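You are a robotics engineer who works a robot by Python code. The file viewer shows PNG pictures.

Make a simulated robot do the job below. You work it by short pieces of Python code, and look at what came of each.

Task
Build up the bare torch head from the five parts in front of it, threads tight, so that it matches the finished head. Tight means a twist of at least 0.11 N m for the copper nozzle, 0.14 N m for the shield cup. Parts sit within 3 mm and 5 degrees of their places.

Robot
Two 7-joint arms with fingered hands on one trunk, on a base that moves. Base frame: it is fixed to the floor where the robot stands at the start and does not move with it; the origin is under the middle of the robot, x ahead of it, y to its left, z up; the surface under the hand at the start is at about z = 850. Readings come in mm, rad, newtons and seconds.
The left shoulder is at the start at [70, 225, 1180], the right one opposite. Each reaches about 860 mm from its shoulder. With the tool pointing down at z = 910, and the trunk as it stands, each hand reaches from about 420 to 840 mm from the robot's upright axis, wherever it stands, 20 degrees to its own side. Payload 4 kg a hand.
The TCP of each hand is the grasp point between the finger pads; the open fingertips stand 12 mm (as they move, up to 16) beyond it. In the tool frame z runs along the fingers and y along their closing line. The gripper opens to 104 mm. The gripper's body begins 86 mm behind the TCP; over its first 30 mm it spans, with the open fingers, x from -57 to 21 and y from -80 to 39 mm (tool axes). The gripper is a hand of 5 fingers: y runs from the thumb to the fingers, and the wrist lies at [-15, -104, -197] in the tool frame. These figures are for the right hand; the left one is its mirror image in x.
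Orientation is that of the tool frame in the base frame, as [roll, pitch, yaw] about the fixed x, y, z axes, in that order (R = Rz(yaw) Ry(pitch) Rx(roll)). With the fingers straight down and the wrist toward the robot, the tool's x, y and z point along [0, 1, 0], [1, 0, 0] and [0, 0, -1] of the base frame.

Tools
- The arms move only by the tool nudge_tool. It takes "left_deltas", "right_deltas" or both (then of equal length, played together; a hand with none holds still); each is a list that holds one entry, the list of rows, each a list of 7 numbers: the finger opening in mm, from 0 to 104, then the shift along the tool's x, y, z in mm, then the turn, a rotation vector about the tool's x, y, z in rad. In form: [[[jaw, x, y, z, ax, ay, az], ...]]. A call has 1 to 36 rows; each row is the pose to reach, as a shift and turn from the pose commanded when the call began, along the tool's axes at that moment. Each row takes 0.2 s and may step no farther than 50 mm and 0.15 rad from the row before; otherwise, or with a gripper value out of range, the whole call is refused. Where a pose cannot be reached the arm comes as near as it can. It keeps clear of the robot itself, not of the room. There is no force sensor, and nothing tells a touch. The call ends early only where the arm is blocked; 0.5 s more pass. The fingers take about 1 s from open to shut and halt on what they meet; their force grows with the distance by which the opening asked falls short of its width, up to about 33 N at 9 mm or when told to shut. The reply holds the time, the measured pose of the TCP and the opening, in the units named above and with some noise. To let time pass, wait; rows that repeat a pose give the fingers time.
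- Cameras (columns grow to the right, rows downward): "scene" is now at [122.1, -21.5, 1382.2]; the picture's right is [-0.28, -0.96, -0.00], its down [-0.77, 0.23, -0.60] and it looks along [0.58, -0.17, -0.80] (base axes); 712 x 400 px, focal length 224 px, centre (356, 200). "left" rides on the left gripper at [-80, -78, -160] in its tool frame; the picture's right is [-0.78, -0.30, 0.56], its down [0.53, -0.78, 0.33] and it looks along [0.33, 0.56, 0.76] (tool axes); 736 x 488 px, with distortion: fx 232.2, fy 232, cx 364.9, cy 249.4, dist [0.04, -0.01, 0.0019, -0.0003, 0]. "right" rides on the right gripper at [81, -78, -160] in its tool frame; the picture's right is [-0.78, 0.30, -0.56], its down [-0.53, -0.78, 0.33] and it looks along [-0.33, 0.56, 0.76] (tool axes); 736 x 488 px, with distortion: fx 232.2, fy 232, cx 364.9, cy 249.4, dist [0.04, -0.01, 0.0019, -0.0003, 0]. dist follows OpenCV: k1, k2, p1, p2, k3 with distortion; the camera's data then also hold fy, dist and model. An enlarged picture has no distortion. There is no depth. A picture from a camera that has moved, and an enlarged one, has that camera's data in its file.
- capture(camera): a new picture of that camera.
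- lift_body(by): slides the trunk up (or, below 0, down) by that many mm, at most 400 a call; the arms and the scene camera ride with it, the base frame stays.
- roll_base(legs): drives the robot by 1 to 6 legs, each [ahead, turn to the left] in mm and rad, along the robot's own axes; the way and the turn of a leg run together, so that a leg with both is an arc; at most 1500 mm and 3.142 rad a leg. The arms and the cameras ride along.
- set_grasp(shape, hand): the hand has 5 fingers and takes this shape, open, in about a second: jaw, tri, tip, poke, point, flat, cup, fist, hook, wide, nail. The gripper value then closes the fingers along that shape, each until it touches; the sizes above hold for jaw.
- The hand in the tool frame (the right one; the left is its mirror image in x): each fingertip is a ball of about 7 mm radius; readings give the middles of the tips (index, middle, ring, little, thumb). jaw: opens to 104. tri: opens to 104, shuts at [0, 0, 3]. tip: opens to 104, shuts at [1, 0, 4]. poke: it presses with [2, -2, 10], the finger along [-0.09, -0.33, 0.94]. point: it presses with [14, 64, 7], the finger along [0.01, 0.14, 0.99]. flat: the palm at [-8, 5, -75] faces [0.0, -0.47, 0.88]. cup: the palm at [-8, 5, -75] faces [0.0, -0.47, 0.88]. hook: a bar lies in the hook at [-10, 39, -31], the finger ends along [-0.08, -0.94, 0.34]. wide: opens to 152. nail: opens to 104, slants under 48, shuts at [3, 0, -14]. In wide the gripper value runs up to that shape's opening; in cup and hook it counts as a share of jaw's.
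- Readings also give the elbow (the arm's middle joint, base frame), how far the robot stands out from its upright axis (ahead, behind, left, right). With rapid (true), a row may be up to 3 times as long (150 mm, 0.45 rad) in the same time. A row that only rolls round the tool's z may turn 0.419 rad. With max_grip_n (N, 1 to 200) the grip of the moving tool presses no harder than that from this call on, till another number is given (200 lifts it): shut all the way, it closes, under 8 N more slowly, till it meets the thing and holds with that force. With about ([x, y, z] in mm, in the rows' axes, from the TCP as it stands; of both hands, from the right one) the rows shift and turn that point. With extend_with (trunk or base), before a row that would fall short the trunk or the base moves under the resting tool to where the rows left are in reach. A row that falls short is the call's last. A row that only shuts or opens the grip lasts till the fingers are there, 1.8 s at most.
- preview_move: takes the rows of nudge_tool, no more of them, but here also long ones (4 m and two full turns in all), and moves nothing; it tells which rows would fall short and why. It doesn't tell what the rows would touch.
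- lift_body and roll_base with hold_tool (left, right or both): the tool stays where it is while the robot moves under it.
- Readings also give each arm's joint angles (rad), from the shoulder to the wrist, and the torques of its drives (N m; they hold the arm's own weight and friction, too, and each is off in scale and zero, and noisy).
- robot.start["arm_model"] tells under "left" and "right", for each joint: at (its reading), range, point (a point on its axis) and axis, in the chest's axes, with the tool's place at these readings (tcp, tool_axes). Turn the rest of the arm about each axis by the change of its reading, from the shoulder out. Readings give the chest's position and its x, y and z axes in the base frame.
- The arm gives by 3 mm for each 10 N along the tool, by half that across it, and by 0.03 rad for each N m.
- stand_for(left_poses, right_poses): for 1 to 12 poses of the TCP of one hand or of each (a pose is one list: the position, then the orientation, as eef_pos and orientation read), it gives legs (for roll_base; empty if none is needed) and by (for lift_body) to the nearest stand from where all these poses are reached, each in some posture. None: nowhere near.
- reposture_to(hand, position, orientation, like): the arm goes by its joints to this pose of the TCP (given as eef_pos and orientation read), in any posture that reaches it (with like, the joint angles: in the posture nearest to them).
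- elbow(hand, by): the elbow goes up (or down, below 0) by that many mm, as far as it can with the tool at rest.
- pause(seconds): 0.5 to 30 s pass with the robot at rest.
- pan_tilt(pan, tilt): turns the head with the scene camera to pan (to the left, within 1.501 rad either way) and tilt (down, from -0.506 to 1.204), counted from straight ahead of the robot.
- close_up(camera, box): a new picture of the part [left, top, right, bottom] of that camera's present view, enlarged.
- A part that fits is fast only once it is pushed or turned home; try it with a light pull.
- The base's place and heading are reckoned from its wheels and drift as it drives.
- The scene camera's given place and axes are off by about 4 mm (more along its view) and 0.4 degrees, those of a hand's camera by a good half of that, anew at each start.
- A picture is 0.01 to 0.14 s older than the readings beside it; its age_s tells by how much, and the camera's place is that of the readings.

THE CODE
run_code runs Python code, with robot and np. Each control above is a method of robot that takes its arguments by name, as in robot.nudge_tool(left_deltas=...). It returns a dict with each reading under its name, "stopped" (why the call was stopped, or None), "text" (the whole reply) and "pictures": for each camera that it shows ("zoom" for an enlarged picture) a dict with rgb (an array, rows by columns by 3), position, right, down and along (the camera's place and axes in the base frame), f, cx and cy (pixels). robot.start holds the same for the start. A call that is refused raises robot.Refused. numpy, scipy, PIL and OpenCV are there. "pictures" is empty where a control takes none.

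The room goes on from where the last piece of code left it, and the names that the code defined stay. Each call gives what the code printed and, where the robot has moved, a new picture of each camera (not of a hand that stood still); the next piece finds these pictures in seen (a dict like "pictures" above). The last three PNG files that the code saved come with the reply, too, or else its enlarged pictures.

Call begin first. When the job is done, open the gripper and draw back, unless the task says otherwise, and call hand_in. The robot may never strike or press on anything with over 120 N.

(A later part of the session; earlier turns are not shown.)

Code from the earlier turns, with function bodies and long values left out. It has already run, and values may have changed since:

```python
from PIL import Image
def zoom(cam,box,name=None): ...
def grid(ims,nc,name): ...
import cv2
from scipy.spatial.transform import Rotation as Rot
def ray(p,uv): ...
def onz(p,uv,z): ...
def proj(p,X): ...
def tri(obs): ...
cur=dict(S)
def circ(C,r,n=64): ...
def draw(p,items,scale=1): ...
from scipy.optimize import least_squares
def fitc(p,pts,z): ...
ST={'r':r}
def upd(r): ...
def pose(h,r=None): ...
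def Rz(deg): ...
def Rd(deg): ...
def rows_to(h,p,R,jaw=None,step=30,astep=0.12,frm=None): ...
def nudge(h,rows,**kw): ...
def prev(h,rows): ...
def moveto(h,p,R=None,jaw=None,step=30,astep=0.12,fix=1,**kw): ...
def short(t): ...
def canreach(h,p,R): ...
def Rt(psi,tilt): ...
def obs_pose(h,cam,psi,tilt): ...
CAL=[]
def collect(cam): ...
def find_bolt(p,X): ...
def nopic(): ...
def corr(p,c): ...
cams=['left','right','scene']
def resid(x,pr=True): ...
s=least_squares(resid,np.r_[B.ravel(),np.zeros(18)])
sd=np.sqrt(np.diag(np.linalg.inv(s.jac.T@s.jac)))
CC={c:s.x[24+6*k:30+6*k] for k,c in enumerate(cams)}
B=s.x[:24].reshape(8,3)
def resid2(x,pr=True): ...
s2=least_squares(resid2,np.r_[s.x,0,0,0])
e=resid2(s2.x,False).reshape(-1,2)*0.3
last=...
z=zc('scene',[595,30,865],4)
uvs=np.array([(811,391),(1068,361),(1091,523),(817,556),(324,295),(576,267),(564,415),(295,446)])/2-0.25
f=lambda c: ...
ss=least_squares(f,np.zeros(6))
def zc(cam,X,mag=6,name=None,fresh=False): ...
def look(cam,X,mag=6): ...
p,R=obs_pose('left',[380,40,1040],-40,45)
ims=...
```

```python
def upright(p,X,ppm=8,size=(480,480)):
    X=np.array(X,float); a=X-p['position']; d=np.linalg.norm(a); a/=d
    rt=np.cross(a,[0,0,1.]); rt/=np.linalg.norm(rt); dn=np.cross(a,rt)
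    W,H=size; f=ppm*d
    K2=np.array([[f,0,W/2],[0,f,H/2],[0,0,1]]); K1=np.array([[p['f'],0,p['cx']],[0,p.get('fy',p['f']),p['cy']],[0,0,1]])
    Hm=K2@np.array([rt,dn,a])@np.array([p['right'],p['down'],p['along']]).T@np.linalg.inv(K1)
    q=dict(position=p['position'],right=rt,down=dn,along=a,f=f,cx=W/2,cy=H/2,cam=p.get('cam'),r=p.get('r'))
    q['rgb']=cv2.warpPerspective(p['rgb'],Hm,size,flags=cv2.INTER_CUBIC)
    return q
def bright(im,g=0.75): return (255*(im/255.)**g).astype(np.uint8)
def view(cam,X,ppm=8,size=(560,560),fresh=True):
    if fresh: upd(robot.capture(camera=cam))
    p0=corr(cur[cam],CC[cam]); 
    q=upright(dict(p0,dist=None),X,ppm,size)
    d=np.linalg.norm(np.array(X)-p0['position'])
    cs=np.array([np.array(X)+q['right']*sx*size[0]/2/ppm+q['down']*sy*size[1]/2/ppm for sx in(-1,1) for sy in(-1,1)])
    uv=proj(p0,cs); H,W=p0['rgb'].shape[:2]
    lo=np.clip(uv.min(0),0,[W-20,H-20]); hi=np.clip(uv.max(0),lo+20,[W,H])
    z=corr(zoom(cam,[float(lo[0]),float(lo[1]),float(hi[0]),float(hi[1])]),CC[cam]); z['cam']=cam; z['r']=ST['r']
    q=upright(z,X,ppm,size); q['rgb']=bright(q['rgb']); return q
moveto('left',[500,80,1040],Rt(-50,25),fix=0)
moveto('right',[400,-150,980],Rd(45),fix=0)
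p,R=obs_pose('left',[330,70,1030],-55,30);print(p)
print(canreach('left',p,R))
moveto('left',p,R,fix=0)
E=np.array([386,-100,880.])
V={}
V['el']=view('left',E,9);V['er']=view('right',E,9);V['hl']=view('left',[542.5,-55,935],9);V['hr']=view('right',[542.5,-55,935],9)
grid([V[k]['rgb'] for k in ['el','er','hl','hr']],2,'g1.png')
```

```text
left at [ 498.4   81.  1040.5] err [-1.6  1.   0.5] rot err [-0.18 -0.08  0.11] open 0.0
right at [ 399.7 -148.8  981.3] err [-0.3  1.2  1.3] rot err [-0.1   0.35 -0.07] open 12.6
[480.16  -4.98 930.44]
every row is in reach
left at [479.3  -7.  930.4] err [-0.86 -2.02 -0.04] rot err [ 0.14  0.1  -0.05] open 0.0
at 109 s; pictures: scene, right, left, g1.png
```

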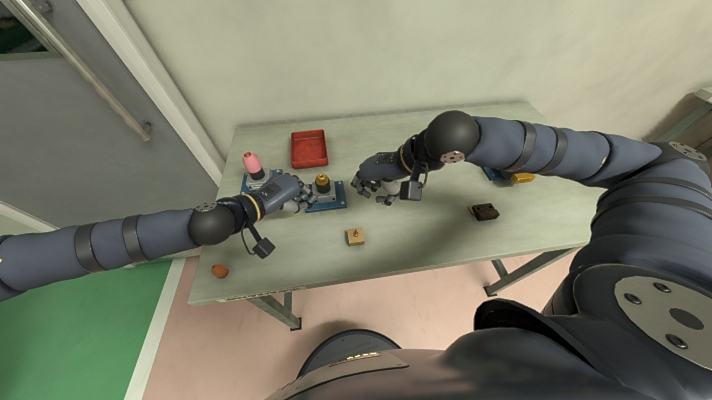

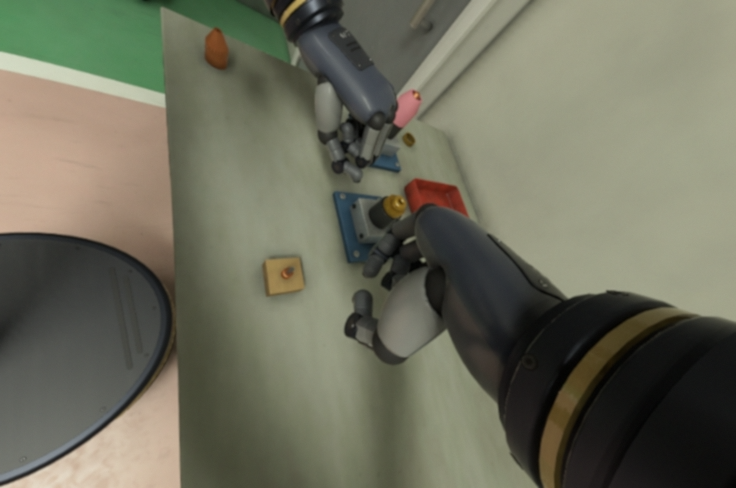

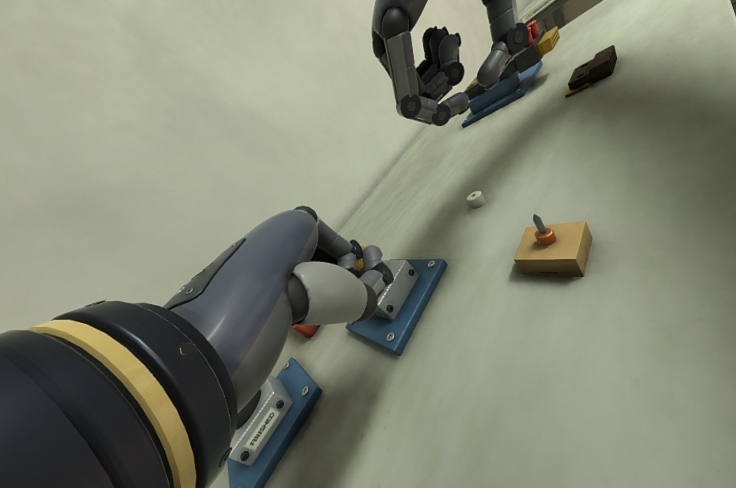

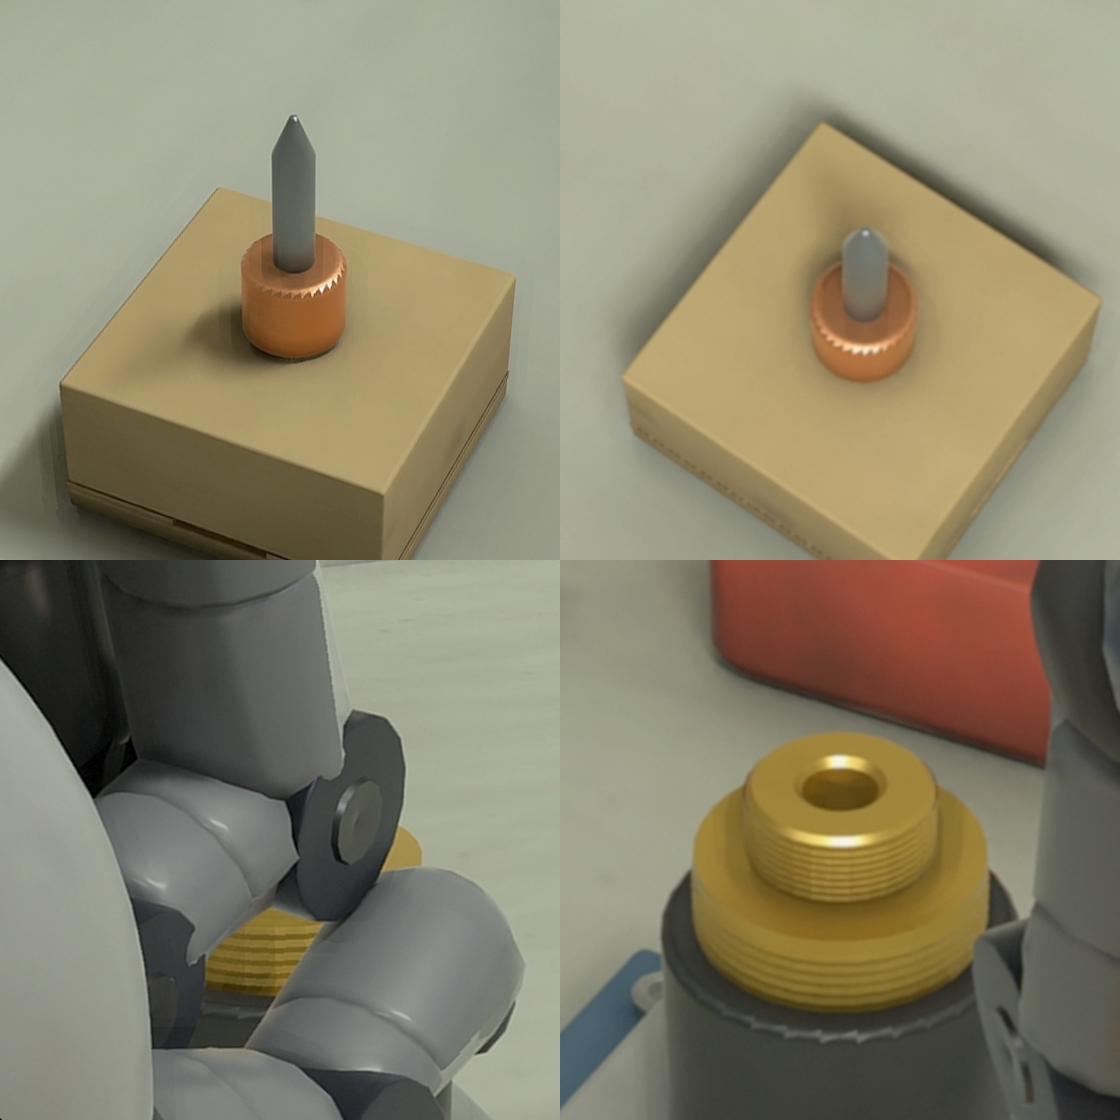

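```python
print('tip',tri([(V['el'],(294,116)),(V['er'],(305,230))]))
print('collar top',tri([(V['el'],(294,262)),(V['er'],(304.5,305))]))
print('block corner top',tri([(V['el'],(515,276)),(V['er'],(64,378))]),tri([(V['el'],(383,493)),(V['er'],(263,122))]),tri([(V['el'],(60,384)),(V['er'],(263,122))]),tri([(V['el'],(383,493)),(V['er'],(64,378))]),tri([(V['el'],(218,188)),(V['er'],(540,299))]))
def onaxis(p,uv,xy):
    o,d=ray(p,uv); t=((np.array(xy[:2])-o[:2])@d[:2])/(d[:2]@d[:2]); return o+t*d
c=tri([(V['el'],(60,384)),(V['er'],(263,122))])[0]
print('block bottom',onaxis(V['el'],(72,504),c))
def cyl(C,prof,col=(0,255,255)): return [(np.array([C[0],C[1],C[2]+dz]),r,col) for dz,r in prof]
C=onz(V['hr'],(281,222),947.5);print(C)
Image.fromarray(draw(V['hr'],cyl(C,[(0,5),(0,10.2),(-1,10.9),(-9,10.9),(-9,16.4),(-19,16.4),(-19,20)]),2)).save('g1.png')
```

```text
tip (array([ 385.16, -103.56,  899.97]), [0.46, 0.46])
collar top (array([ 385.15, -103.7 ,  879.61]), [0.41, 0.41])
block corner top (array([358.82, -88.73, 897.39]), [0.86, 0.86]) (array([385.6 , -86.48, 874.39]), [18.02, 18.02]) (array([407.42, -86.85, 869.59]), [0.3, 0.3]) (array([368.31, -81.68, 869.61]), [0.38, 0.38]) (array([ 401.94, -125.69,  869.65]), [0.43, 0.43])
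block bottom [407.57 -86.77 850.27]
[536.71 -57.28 947.5 ]
at 109 s; pictures: g1.png
```

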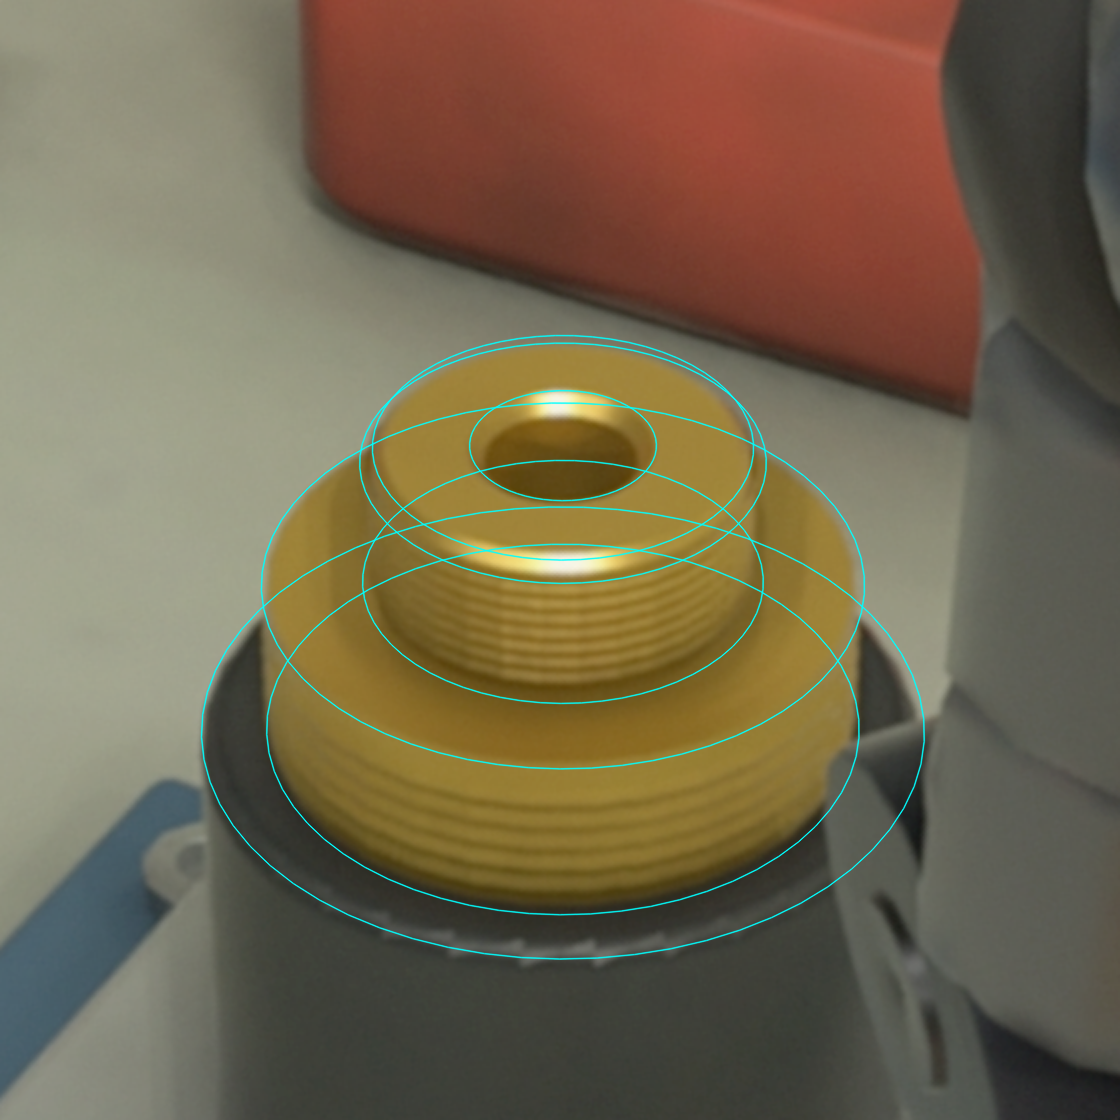

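```python
def tips(h,r=None):
    r=r or ST['r']; p,R=pose(h,r); return p+np.array(r[h+'_fingertips'])@R.T
def drawballs(v,im,P,rad=7,col=(255,255,0),scale=1):
    for X in P:
        uv=proj(v,X)[0]; rr=rad*v['f']/((X-v['position'])@v['along'])
        cv2.circle(im,(int(uv[0]*16*scale),int(uv[1]*16*scale)),int(rr*16*scale),col,1,cv2.LINE_AA,4)
    return im
def show(vs,items=[],balls=None,name='g1.png',nc=2):
    ims=[]
    for v in vs:
        im=draw(v,items)
        if balls: drawballs(v,im,tips(balls,v['r'])[[0,1,4]])
        ims.append(im)
    grid(ims,nc,name)
E=np.array([385.2,-103.6,869.6])
upd(robot.set_grasp(shape='tri',hand='right'))
nudge('right',[[30,0,0,0,0,0,0]]*2)
R=Rd(45)
tgt=E+[0,0,12.5]-R@[0,1.7,0]
moveto('right',tgt+[0,0,60],R,fix=0)
moveto('right',tgt+[0,0,12],R,step=10,fix=1)
print(ST['r']['right_fingertips'])
vs=[view(c,E+[0,0,15],7) for c in ['left','right']]
show(vs,cyl(E,[(0,5.8),(10,5.8),(30,0.5)]),'right')
```

```text
right at [ 384.8 -104.   940. ] err [ 0.8  0.8 -2.1] rot err [-0.11  0.11 -0.01] open 29.8
right at [ 384.6 -105.4  894. ] err [ 0.6 -0.6 -0.1] rot err [ 0.27 -0.02 -0.13] open 29.8
[[9.2, 22.0, 3.5], [-8.8, 21.4, 3.4], [-24.7, -6.7, -54.8], [-37.6, -8.0, -62.3], [0.3, -23.1, 3.2]]
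at 115 s; pictures: scene, right, g1.png
```

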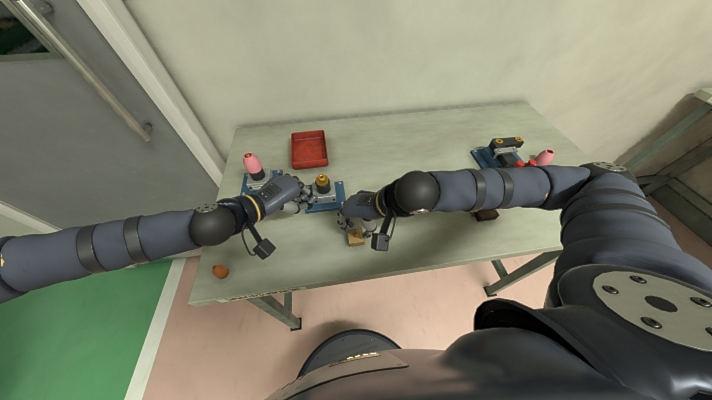

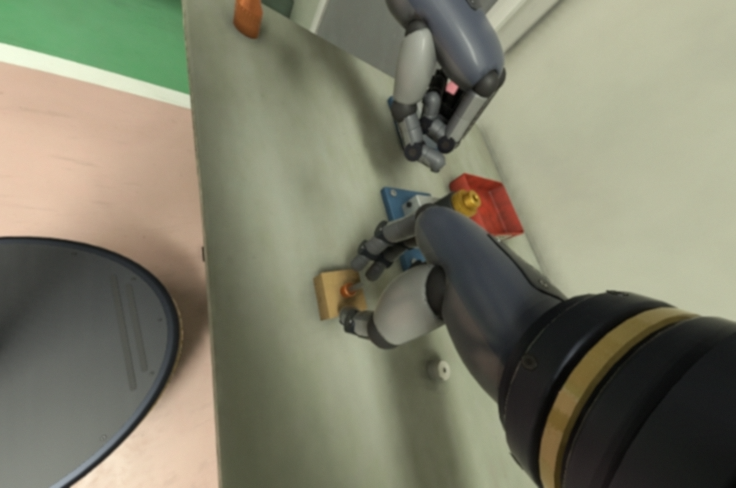

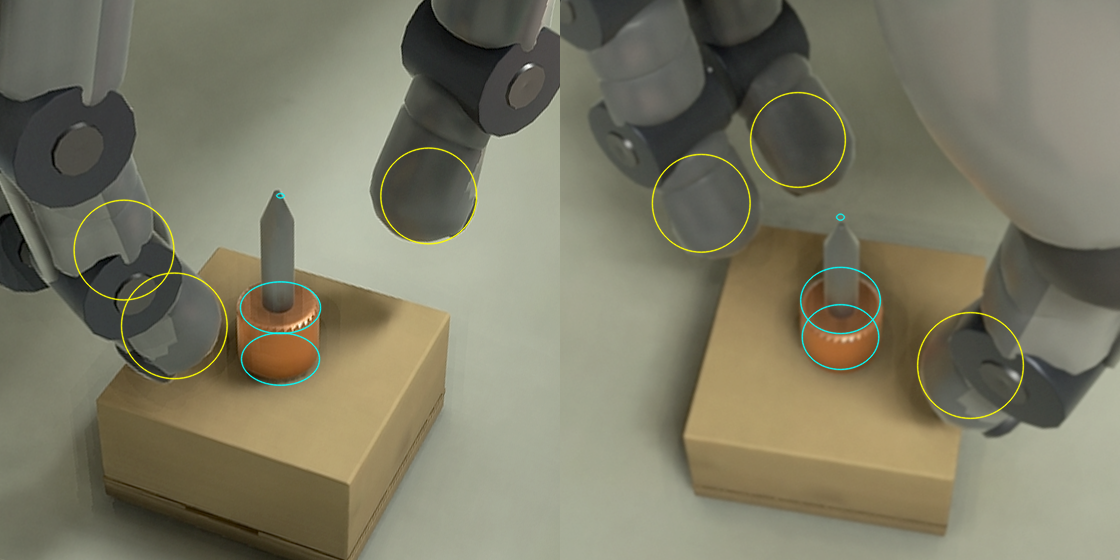

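```python
def shift(h,d,jaw=None,step=5,rot=None,quiet=False,**kw):
    p,R=pose(h); Q=R if rot is None else Rot.from_rotvec(rot,degrees=True).as_matrix()@R
    r=nudge(h,rows_to(h,p+np.array(d,float),Q,jaw,step),**kw)
    if not quiet: print(h,'at',pose(h)[0],'moved',pose(h)[0]-p,'open',r[h+'_opening'])
    return r
def grip(h,j,n=None,reps=2):
    kw={} if n is None else dict(max_grip_n=n)
    r=nudge(h,[[j,0,0,0,0,0,0]]*reps,**kw); print('open',r[h+'_opening'],np.array(r[h+'_fingertips'])[[0,1,4]].tolist()); return r
shift('right',[-0.4,0.5,-11.7],step=4)
grip('right',20)
vs=[view(c,E+[0,0,15],7) for c in ['left','right']]
grip('right',0,8,3)
vs+=[view(c,E+[0,0,15],7) for c in ['left','right']]
show(vs,cyl(E,[(0,5.8),(10,5.8),(30,0.5)]),'right')
```

```text
right at [ 383.6 -105.4  881.4] moved [ -1.    0.  -12.6] open 29.8
open 17.4 [[6.7, 11.0, 1.8], [-9.5, 9.8, 0.7], [0.0, -3.4, -1.4]]
open 10.2 [[8.3, 8.7, 3.8], [-9.2, 8.7, 2.3], [0.9, -3.6, -0.3]]
at 118 s; pictures: scene, right, g1.png
```

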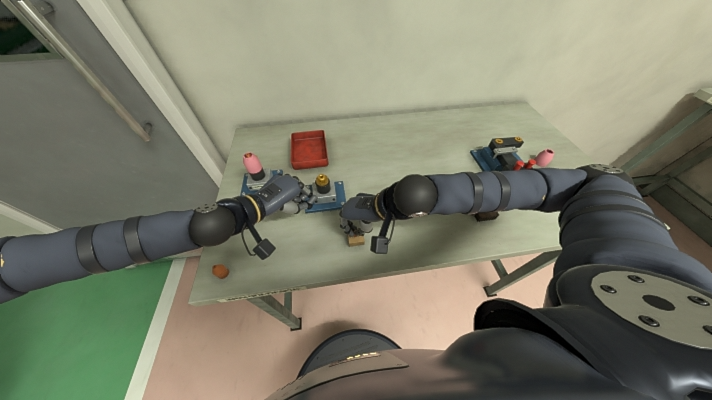

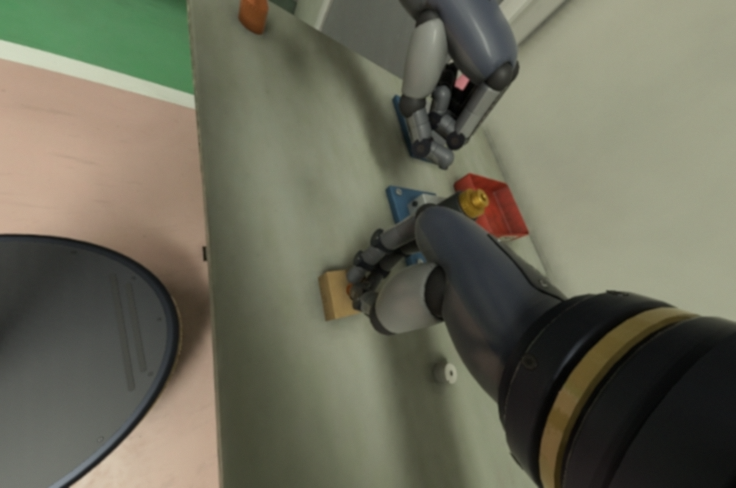

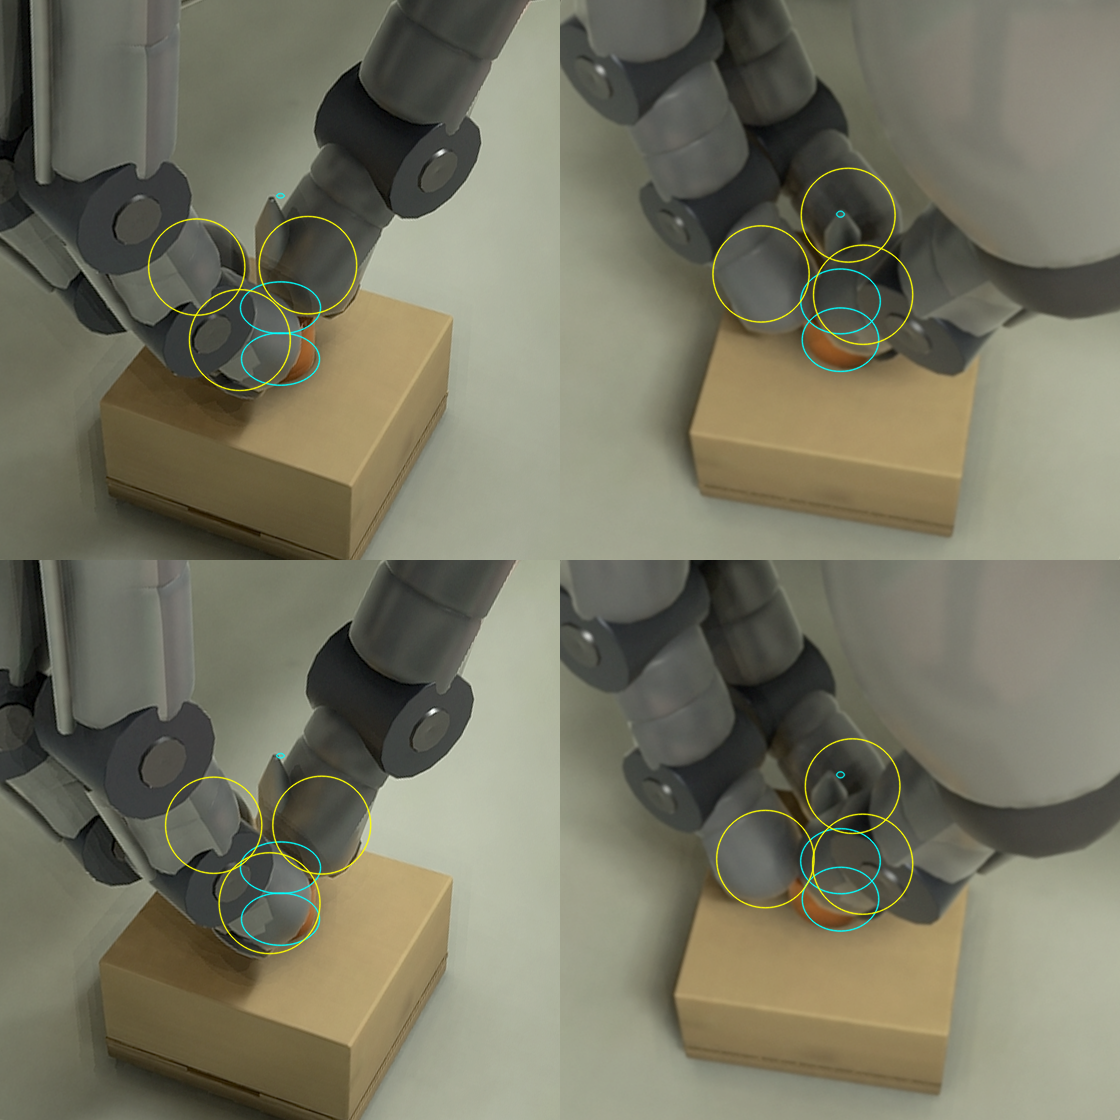

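```python
r=upd(robot.pause(seconds=0.5));print(pose('right')[0],r['right_opening'],np.array(r['right_fingertips'])[[0,1,4]].tolist(),r['right_joint torques'])
grip('right',30);print(pose('right')[0])
shift('right',[0,0,40],step=10)
for j in [20,30,20,16,12,30,24,20,16,12,8,30]:
    print(j,end=' ');grip('right',j,reps=1)
    r=upd(robot.pause(seconds=0.7));print('      ',r['right_opening'],np.array(r['right_fingertips'])[[0,1,4]].tolist())
vs=[view(c,E+[0,0,15],7) for c in ['left','right']]
show(vs,cyl(E,[(0,5.8),(10,5.8),(30,0.5)]),'right')
```

```text
[ 383.2 -105.1  886.2] 9.3 [[8.3, 8.7, 3.8], [-8.5, 9.2, 3.4], [0.9, -3.2, 0.1]] [8.25, 2.1, 4.47, 0.59, -0.19, 0.14, 0.17]
open 29.7 [[8.5, 22.1, 4.2], [-8.8, 22.2, 3.8], [0.2, -22.7, 4.4]]
[ 383.2 -104.7  882.2]
right at [ 383.2 -105.   921.7] moved [ 0.  -0.3 39.5] open 29.7
20 open 21.9 [[8.0, 14.5, 2.8], [-9.1, 14.7, 2.9], [0.8, -13.1, 1.3]]
       18.1 [[8.6, 16.2, 5.1], [-8.6, 16.2, 4.2], [-0.7, -17.6, 3.2]]
30 open 28.3 [[7.3, 21.7, 5.3], [-9.2, 21.9, 4.8], [0.7, -23.0, 3.2]]
       28.3 [[7.3, 21.7, 5.3], [-9.2, 21.9, 4.8], [0.7, -23.0, 3.2]]
20 open 21.5 [[7.9, 17.2, 4.3], [-8.7, 16.9, 2.9], [0.4, -16.1, 2.1]]
       20.7 [[8.4, 16.3, 4.3], [-9.2, 17.5, 4.4], [0.0, -16.1, 3.2]]
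16 open 16.2 [[8.7, 14.1, 3.7], [-8.6, 15.5, 4.6], [0.0, -14.2, 1.7]]
       16.4 [[8.8, 14.9, 4.0], [-8.6, 15.5, 4.6], [-0.1, -15.8, 3.4]]
12 open 13.6 [[8.8, 14.1, 3.3], [-9.0, 10.6, 2.1], [-0.7, -11.8, 2.8]]
       12.7 [[9.5, 13.1, 4.2], [-9.1, 13.0, 3.8], [-0.1, -13.9, 2.3]]
30 open 29.9 [[8.9, 22.4, 4.4], [-8.6, 22.1, 4.9], [-0.1, -23.3, 3.2]]
       29.9 [[8.9, 22.4, 4.4], [-8.6, 22.1, 4.9], [-0.1, -23.3, 3.2]]
24 open 21.6 [[9.1, 18.5, 4.7], [-8.7, 18.2, 4.0], [-0.2, -19.1, 2.1]]
       22.5 [[9.1, 18.5, 4.7], [-8.7, 18.2, 4.0], [-0.2, -19.8, 2.4]]
20 open 19.9 [[9.1, 16.9, 4.3], [-8.5, 16.6, 3.8], [0.1, -16.6, 3.3]]
       20.4 [[9.1, 16.9, 4.3], [-8.5, 16.6, 3.8], [-0.2, -17.3, 2.9]]
16 open 17.5 [[7.6, 12.1, 2.5], [-8.7, 12.9, 1.5], [-0.1, -10.7, 1.2]]
       14.5 [[9.3, 14.7, 4.0], [-9.0, 15.5, 4.0], [-0.4, -15.6, 3.3]]
12 open 11.9 [[8.9, 10.7, 3.1], [-9.8, 11.1, 3.1], [0.7, -8.8, 1.1]]
       13.5 [[9.4, 12.4, 3.1], [-9.2, 13.9, 4.1], [-0.3, -14.7, 3.3]]
8 open 7.6 [[9.0, 10.7, 3.5], [-9.1, 10.6, 3.2], [0.4, -10.5, 3.0]]
       7.5 [[8.0, 11.0, 3.3], [-9.1, 10.6, 3.2], [0.4, -10.5, 3.0]]
30 open 29.2 [[8.2, 22.2, 4.4], [-8.6, 21.7, 3.7], [-0.2, -22.9, 2.7]]
       29.9 [[8.2, 22.2, 4.4], [-8.6, 21.7, 3.7], [-0.2, -22.9, 2.7]]
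at 142 s; pictures: scene, right, g1.png
```

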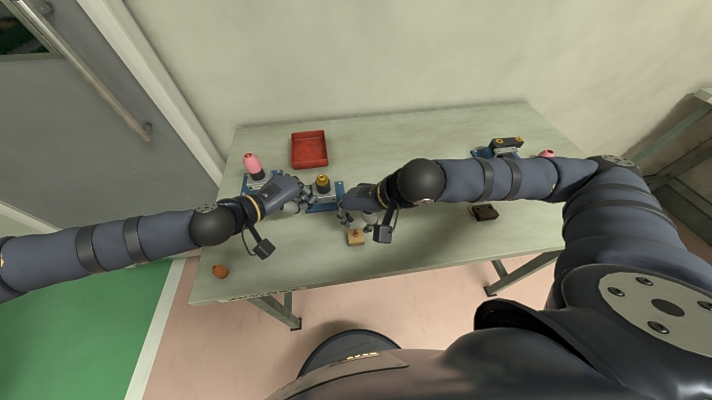

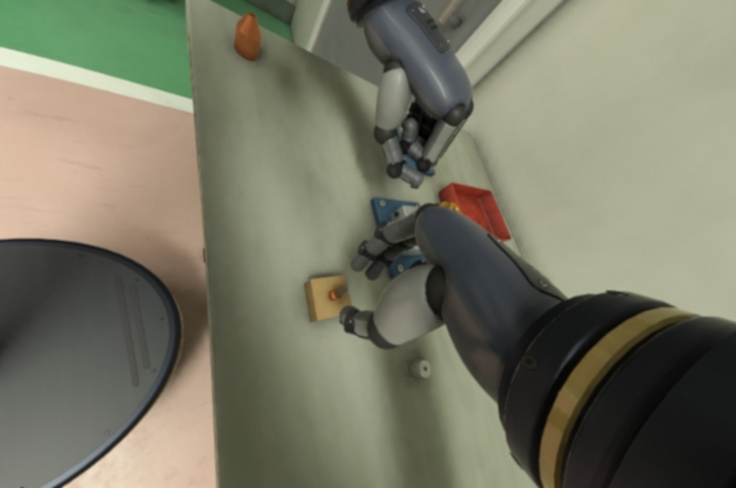

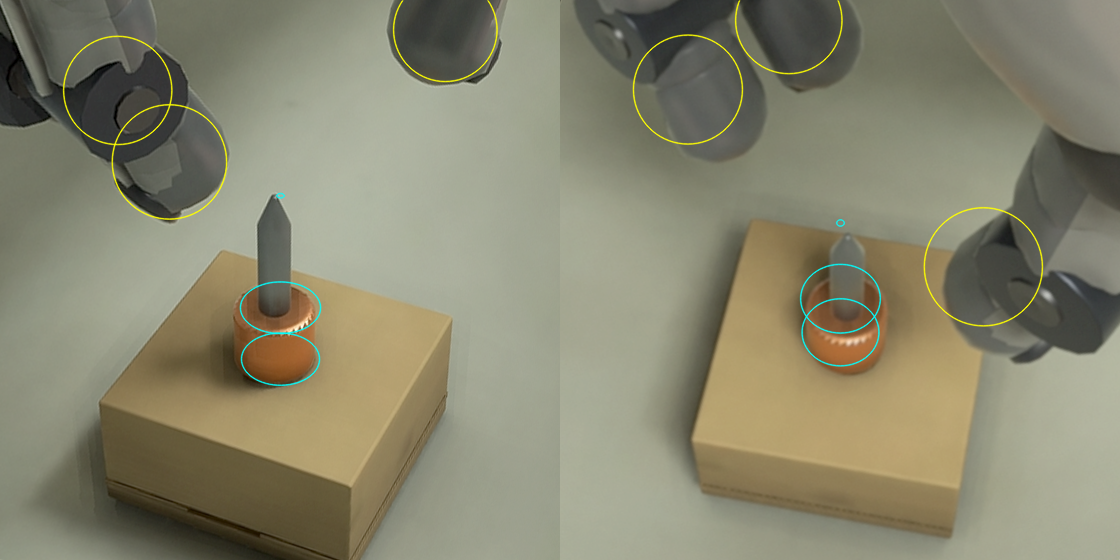

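```python
E=np.array([385.6,-104.0,869.4])
grip('right',24);robot.pause(seconds=0.5)
tgt=E+[0,0,13.3]-R@[0,1.2,0]
moveto('right',tgt+[0,0,10],R,step=10,fix=0)
moveto('right',tgt,R,step=3,fix=1)
r=upd(robot.pause(seconds=0.5));print(pose('right')[0],np.array(r['right_fingertips'])[[0,1,4]].tolist())
vs=[view(c,E+[0,0,15],7) for c in ['left','right']]
grip('right',0,5,3)
r=upd(robot.pause(seconds=0.7));print(pose('right')[0],r['right_opening'],np.array(r['right_fingertips'])[[0,1,4]].tolist())
vs+=[view(c,E+[0,0,15],7) for c in ['left','right']]
show(vs,cyl(E,[(0,5.8),(10,5.8),(30,0.5)]),'right')
```

```text
open 25.5 [[9.1, 19.3, 3.6], [-8.9, 18.7, 3.6], [1.4, -19.5, 3.1]]
right at [ 382.7 -105.5  893.6] err [-2.05 -0.65  0.9 ] rot err [-0.02  0.11 -0.13] open 23.9
right at [ 384.5 -105.3  882.3] err [-0.25 -0.45 -0.4 ] rot err [-0.02  0.11 -0.13] open 23.8
[ 384.6 -105.2  882.4] [[9.0, 18.5, 5.0], [-8.9, 18.7, 3.6], [1.4, -19.5, 3.1]]
open 3.3 [[9.0, 11.7, 4.2], [-9.5, 7.0, 4.2], [0.4, -9.6, 2.7]]
[ 384.6 -104.9  882.6] 3.9 [[9.0, 11.7, 4.2], [-8.5, 7.5, 3.1], [0.4, -9.6, 2.7]]
at 149 s; pictures: scene, right, g1.png
```

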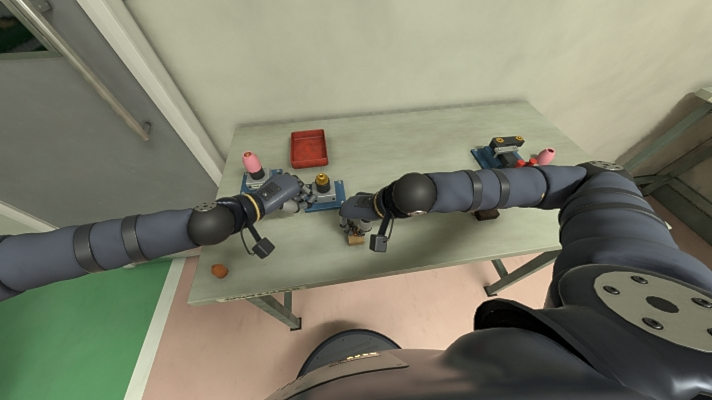

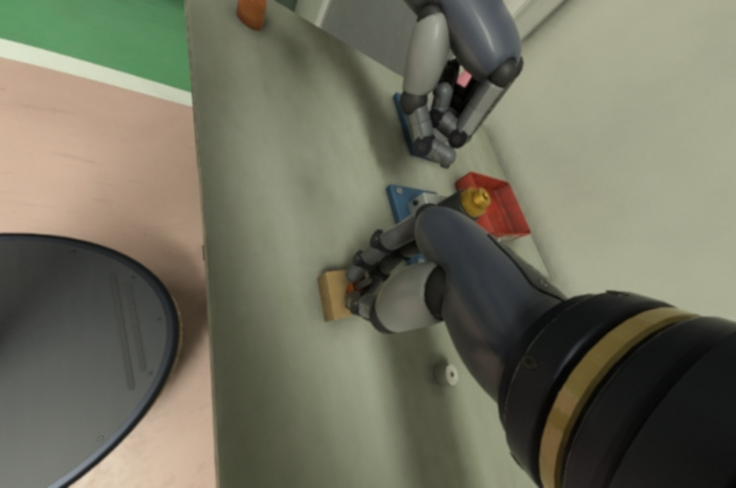

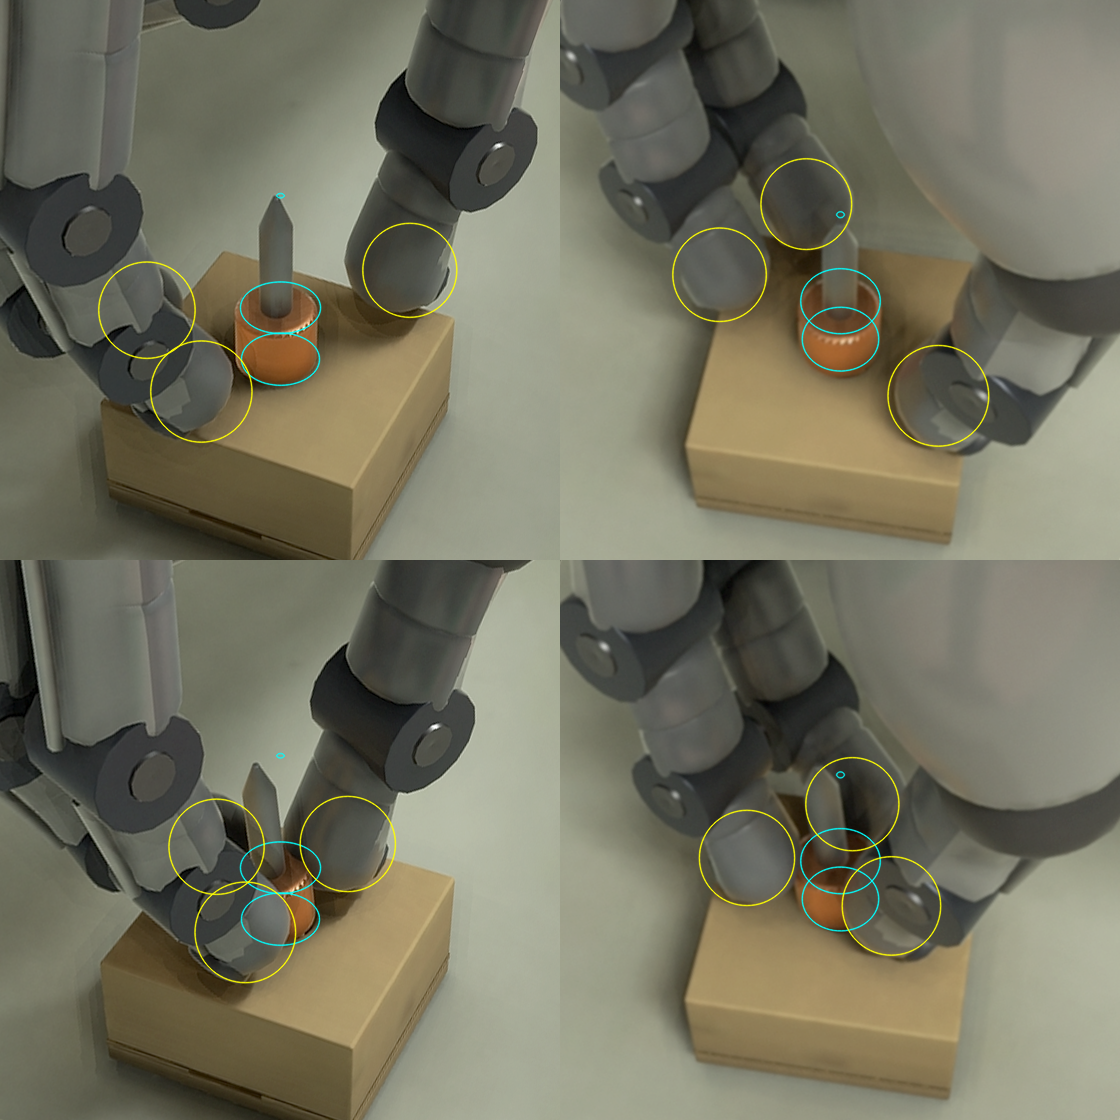

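```python
shift('right',[0.5,0.5,8],step=2)
vs=[view(c,E+[0,0,15],7) for c in ['left','right']]
show(vs,[],None)
print(ST['r']['right_opening'],np.array(ST['r']['right_fingertips'])[[0,1,4]].tolist())
```

```text
right at [ 385.4 -103.7  892.2] moved [0.8 1.2 9.6] open 1.3
1.3 [[8.8, 7.2, 3.4], [-8.7, 4.5, 2.7], [0.2, -5.2, 1.7]]
at 150 s; pictures: scene, right, g1.png
```

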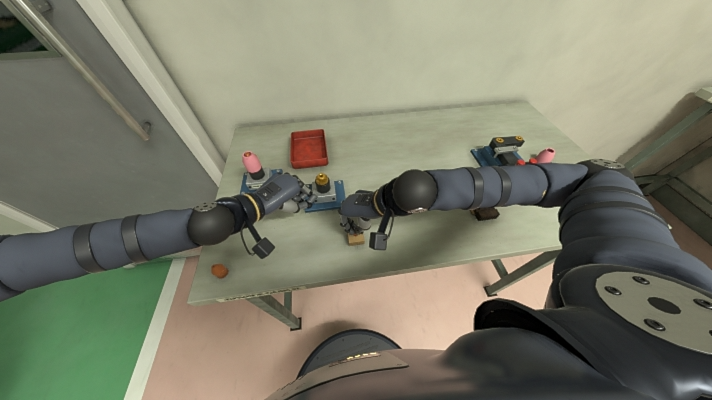

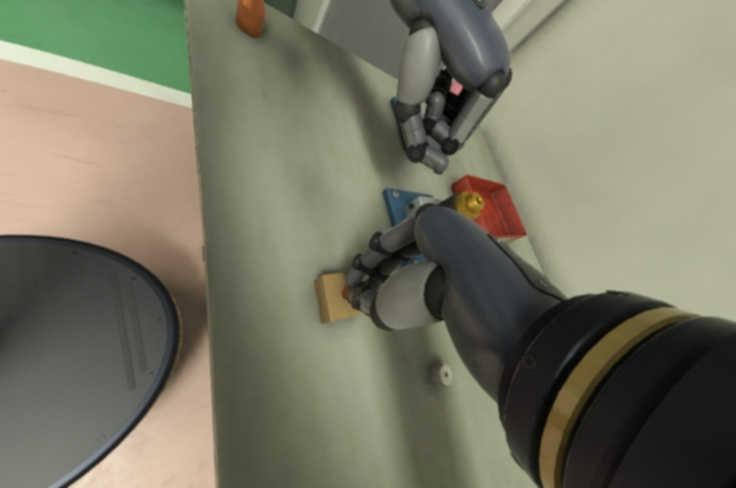

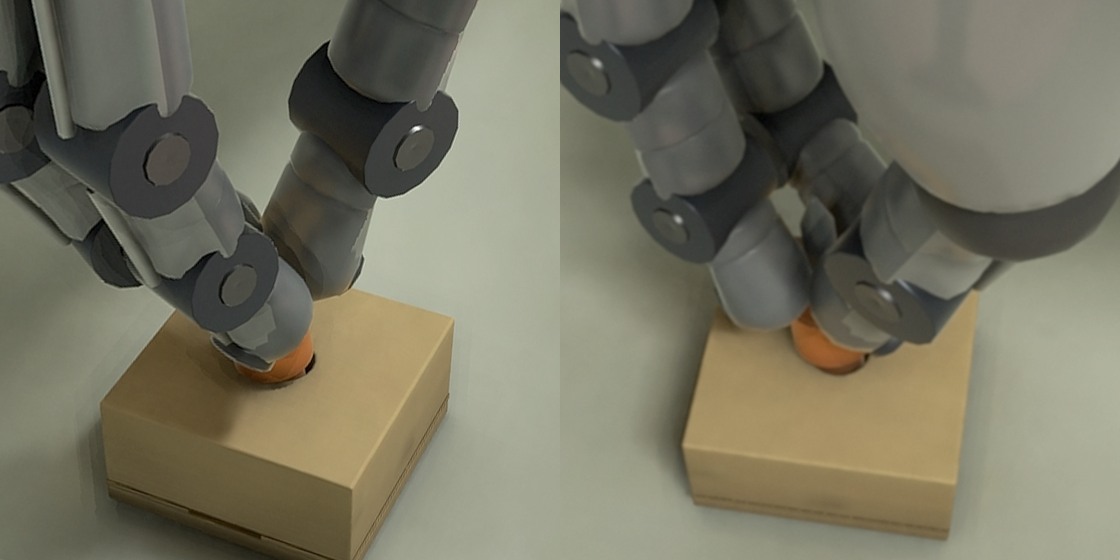

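```python
grip('right',26);robot.pause(seconds=0.5)
shift('right',[0,0,35],step=10)
vs=[view(c,E+[0,0,12],11) for c in ['left','right']]
show(vs,cyl(E,[(0,5.8),(10,5.8),(30,0.5)]),None)
```

```text
open 23.5 [[9.5, 19.9, 4.1], [-8.2, 20.4, 3.9], [-0.2, -20.6, 3.0]]
right at [ 383.  -104.2  927.1] moved [-2.9 -1.  34.7] open 23.5
at 153 s; pictures: scene, right, g1.png
```

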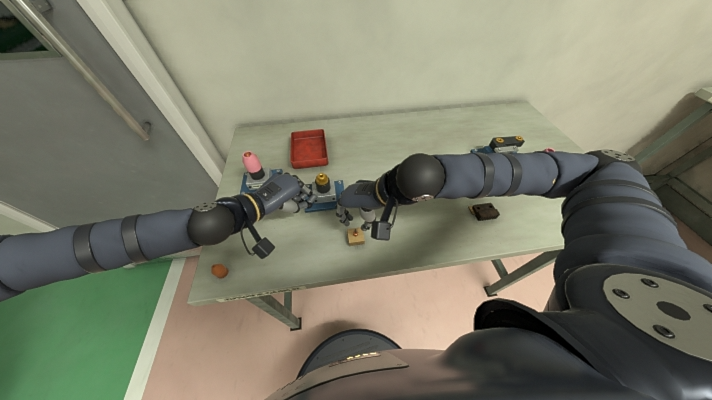

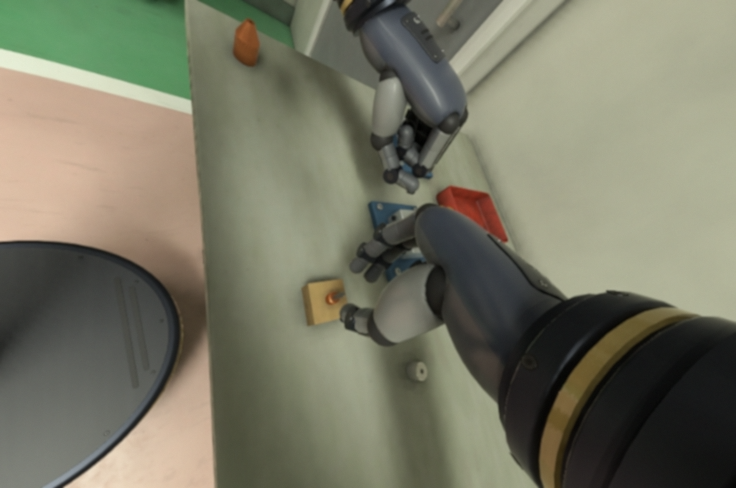

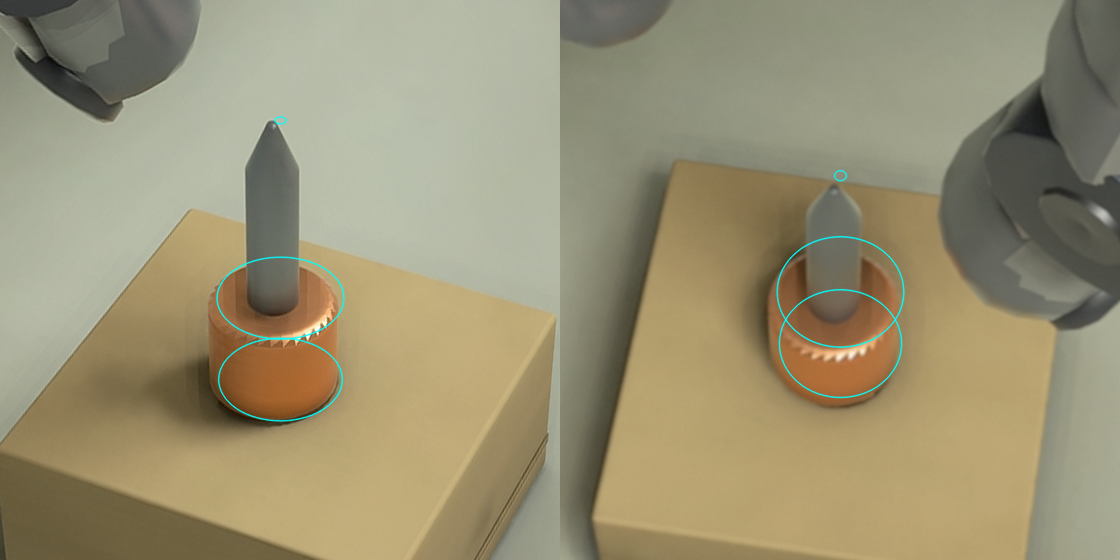

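```python
Et,res=tri([(vs[0],(272,123)),(vs[1],(274,186))]);print(Et,res)
E=np.array([Et[0],Et[1],869.4])
grip('right',16);robot.pause(seconds=0.5)
tgt=E+[0,0,20.5]-R@[0,1.3,0]
moveto('right',tgt+[0,0,22],R,step=10,fix=0)
moveto('right',tgt,R,step=4,fix=2)
r=upd(robot.pause(seconds=0.5));print(pose('right')[0],np.array(r['right_fingertips'])[[0,1,4]].tolist())
vs=[view(c,E+[0,0,15],7) for c in ['left','right']]
show(vs,cyl(E,[(0,5.8),(10,5.8),(30,0.5)]),'right')
```

```text
[ 385.66 -103.59  898.81] [0.67, 0.67]
open 14.5 [[9.3, 14.5, 4.0], [-8.5, 15.0, 4.1], [0.3, -14.9, 3.5]]
right at [ 386.1 -102.3  911. ] err [ 1.36  2.21 -0.9 ] rot err [ 0.06  0.02 -0.18] open 14.9
right at [ 384.5 -105.8  889.5] err [-0.24 -1.29 -0.4 ] rot err [0.06 0.19 0.05] open 14.9
[ 384.7 -105.9  889.6] [[9.3, 14.5, 4.0], [-8.5, 15.0, 4.1], [0.3, -14.9, 3.5]]
at 159 s; pictures: scene, right, g1.png
```

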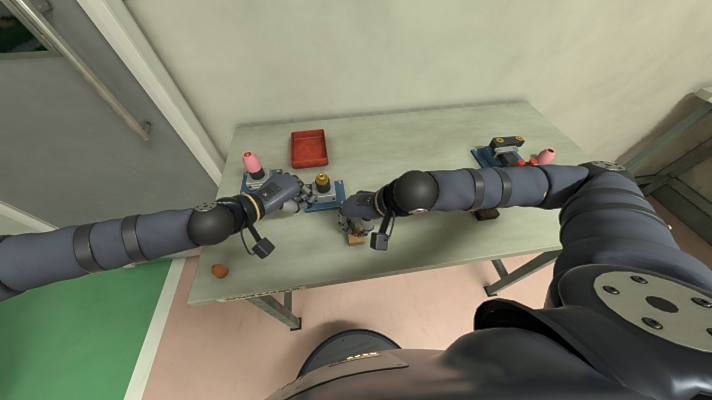

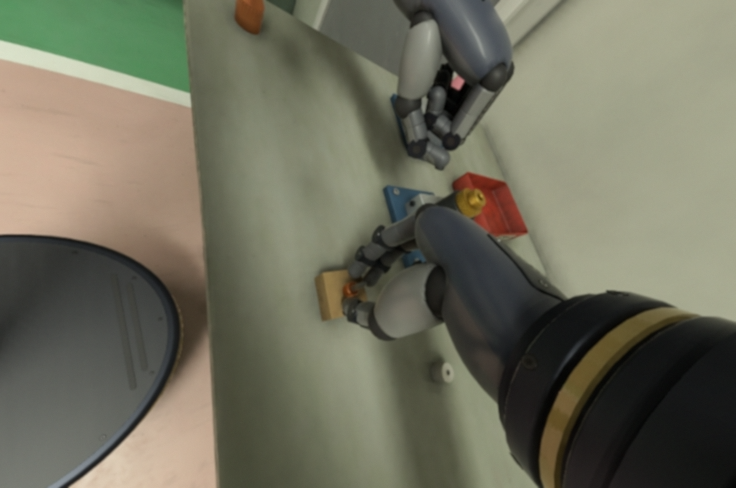

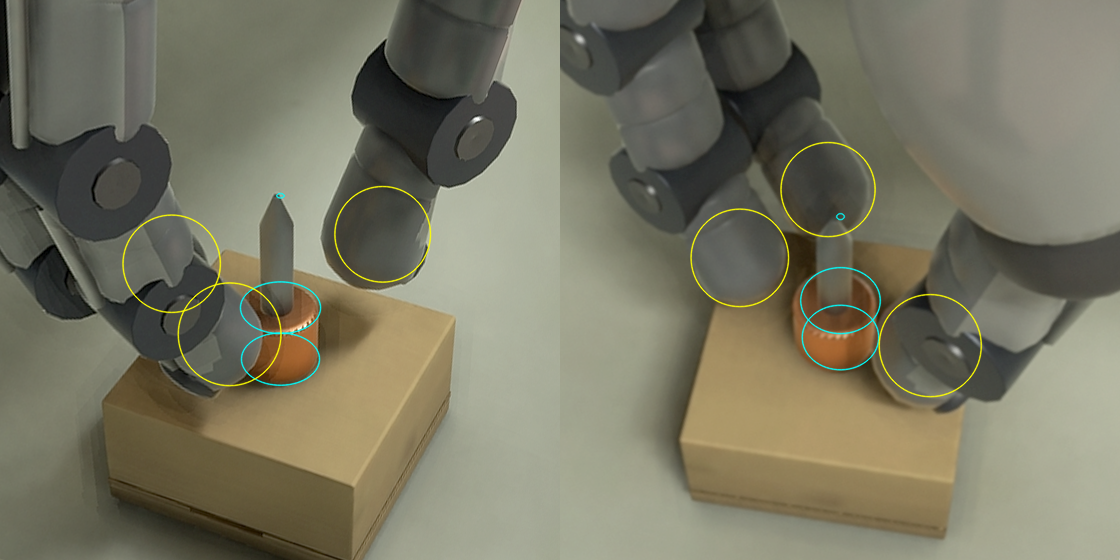

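```python
shift('right',[-0.5,0.9,0.7])
grip('right',0,6,3)
r=upd(robot.pause(seconds=0.7));print(pose('right')[0],r['right_opening'],np.array(r['right_fingertips'])[[0,1,4]].tolist())
vs=[view(c,E+[0,0,15],7) for c in ['left','right']]
shift('right',[0,0,7],step=2)
print(ST['r']['right_opening'],np.array(ST['r']['right_fingertips'])[[0,1,4]].tolist())
vs+=[view(c,E+[0,0,15],7) for c in ['left','right']]
show(vs,[],None)
```

```text
right at [ 386.1 -103.6  888.5] moved [ 1.4  2.3 -1.1] open 14.9
open 0.2 [[7.4, 6.5, 3.8], [-8.9, 5.2, 2.7], [0.5, -3.9, 1.8]]
[ 384.5 -104.2  888.7] 0.2 [[7.4, 6.3, 2.5], [-8.9, 5.2, 2.7], [0.5, -3.9, 1.8]]
right at [ 382.8 -105.1  895. ] moved [-1.7 -0.9  6.3] open 0.2
0.2 [[8.2, 2.8, 3.2], [-9.0, 3.1, 2.0], [-0.5, -1.4, 1.9]]
at 163 s; pictures: scene, right, g1.png
```

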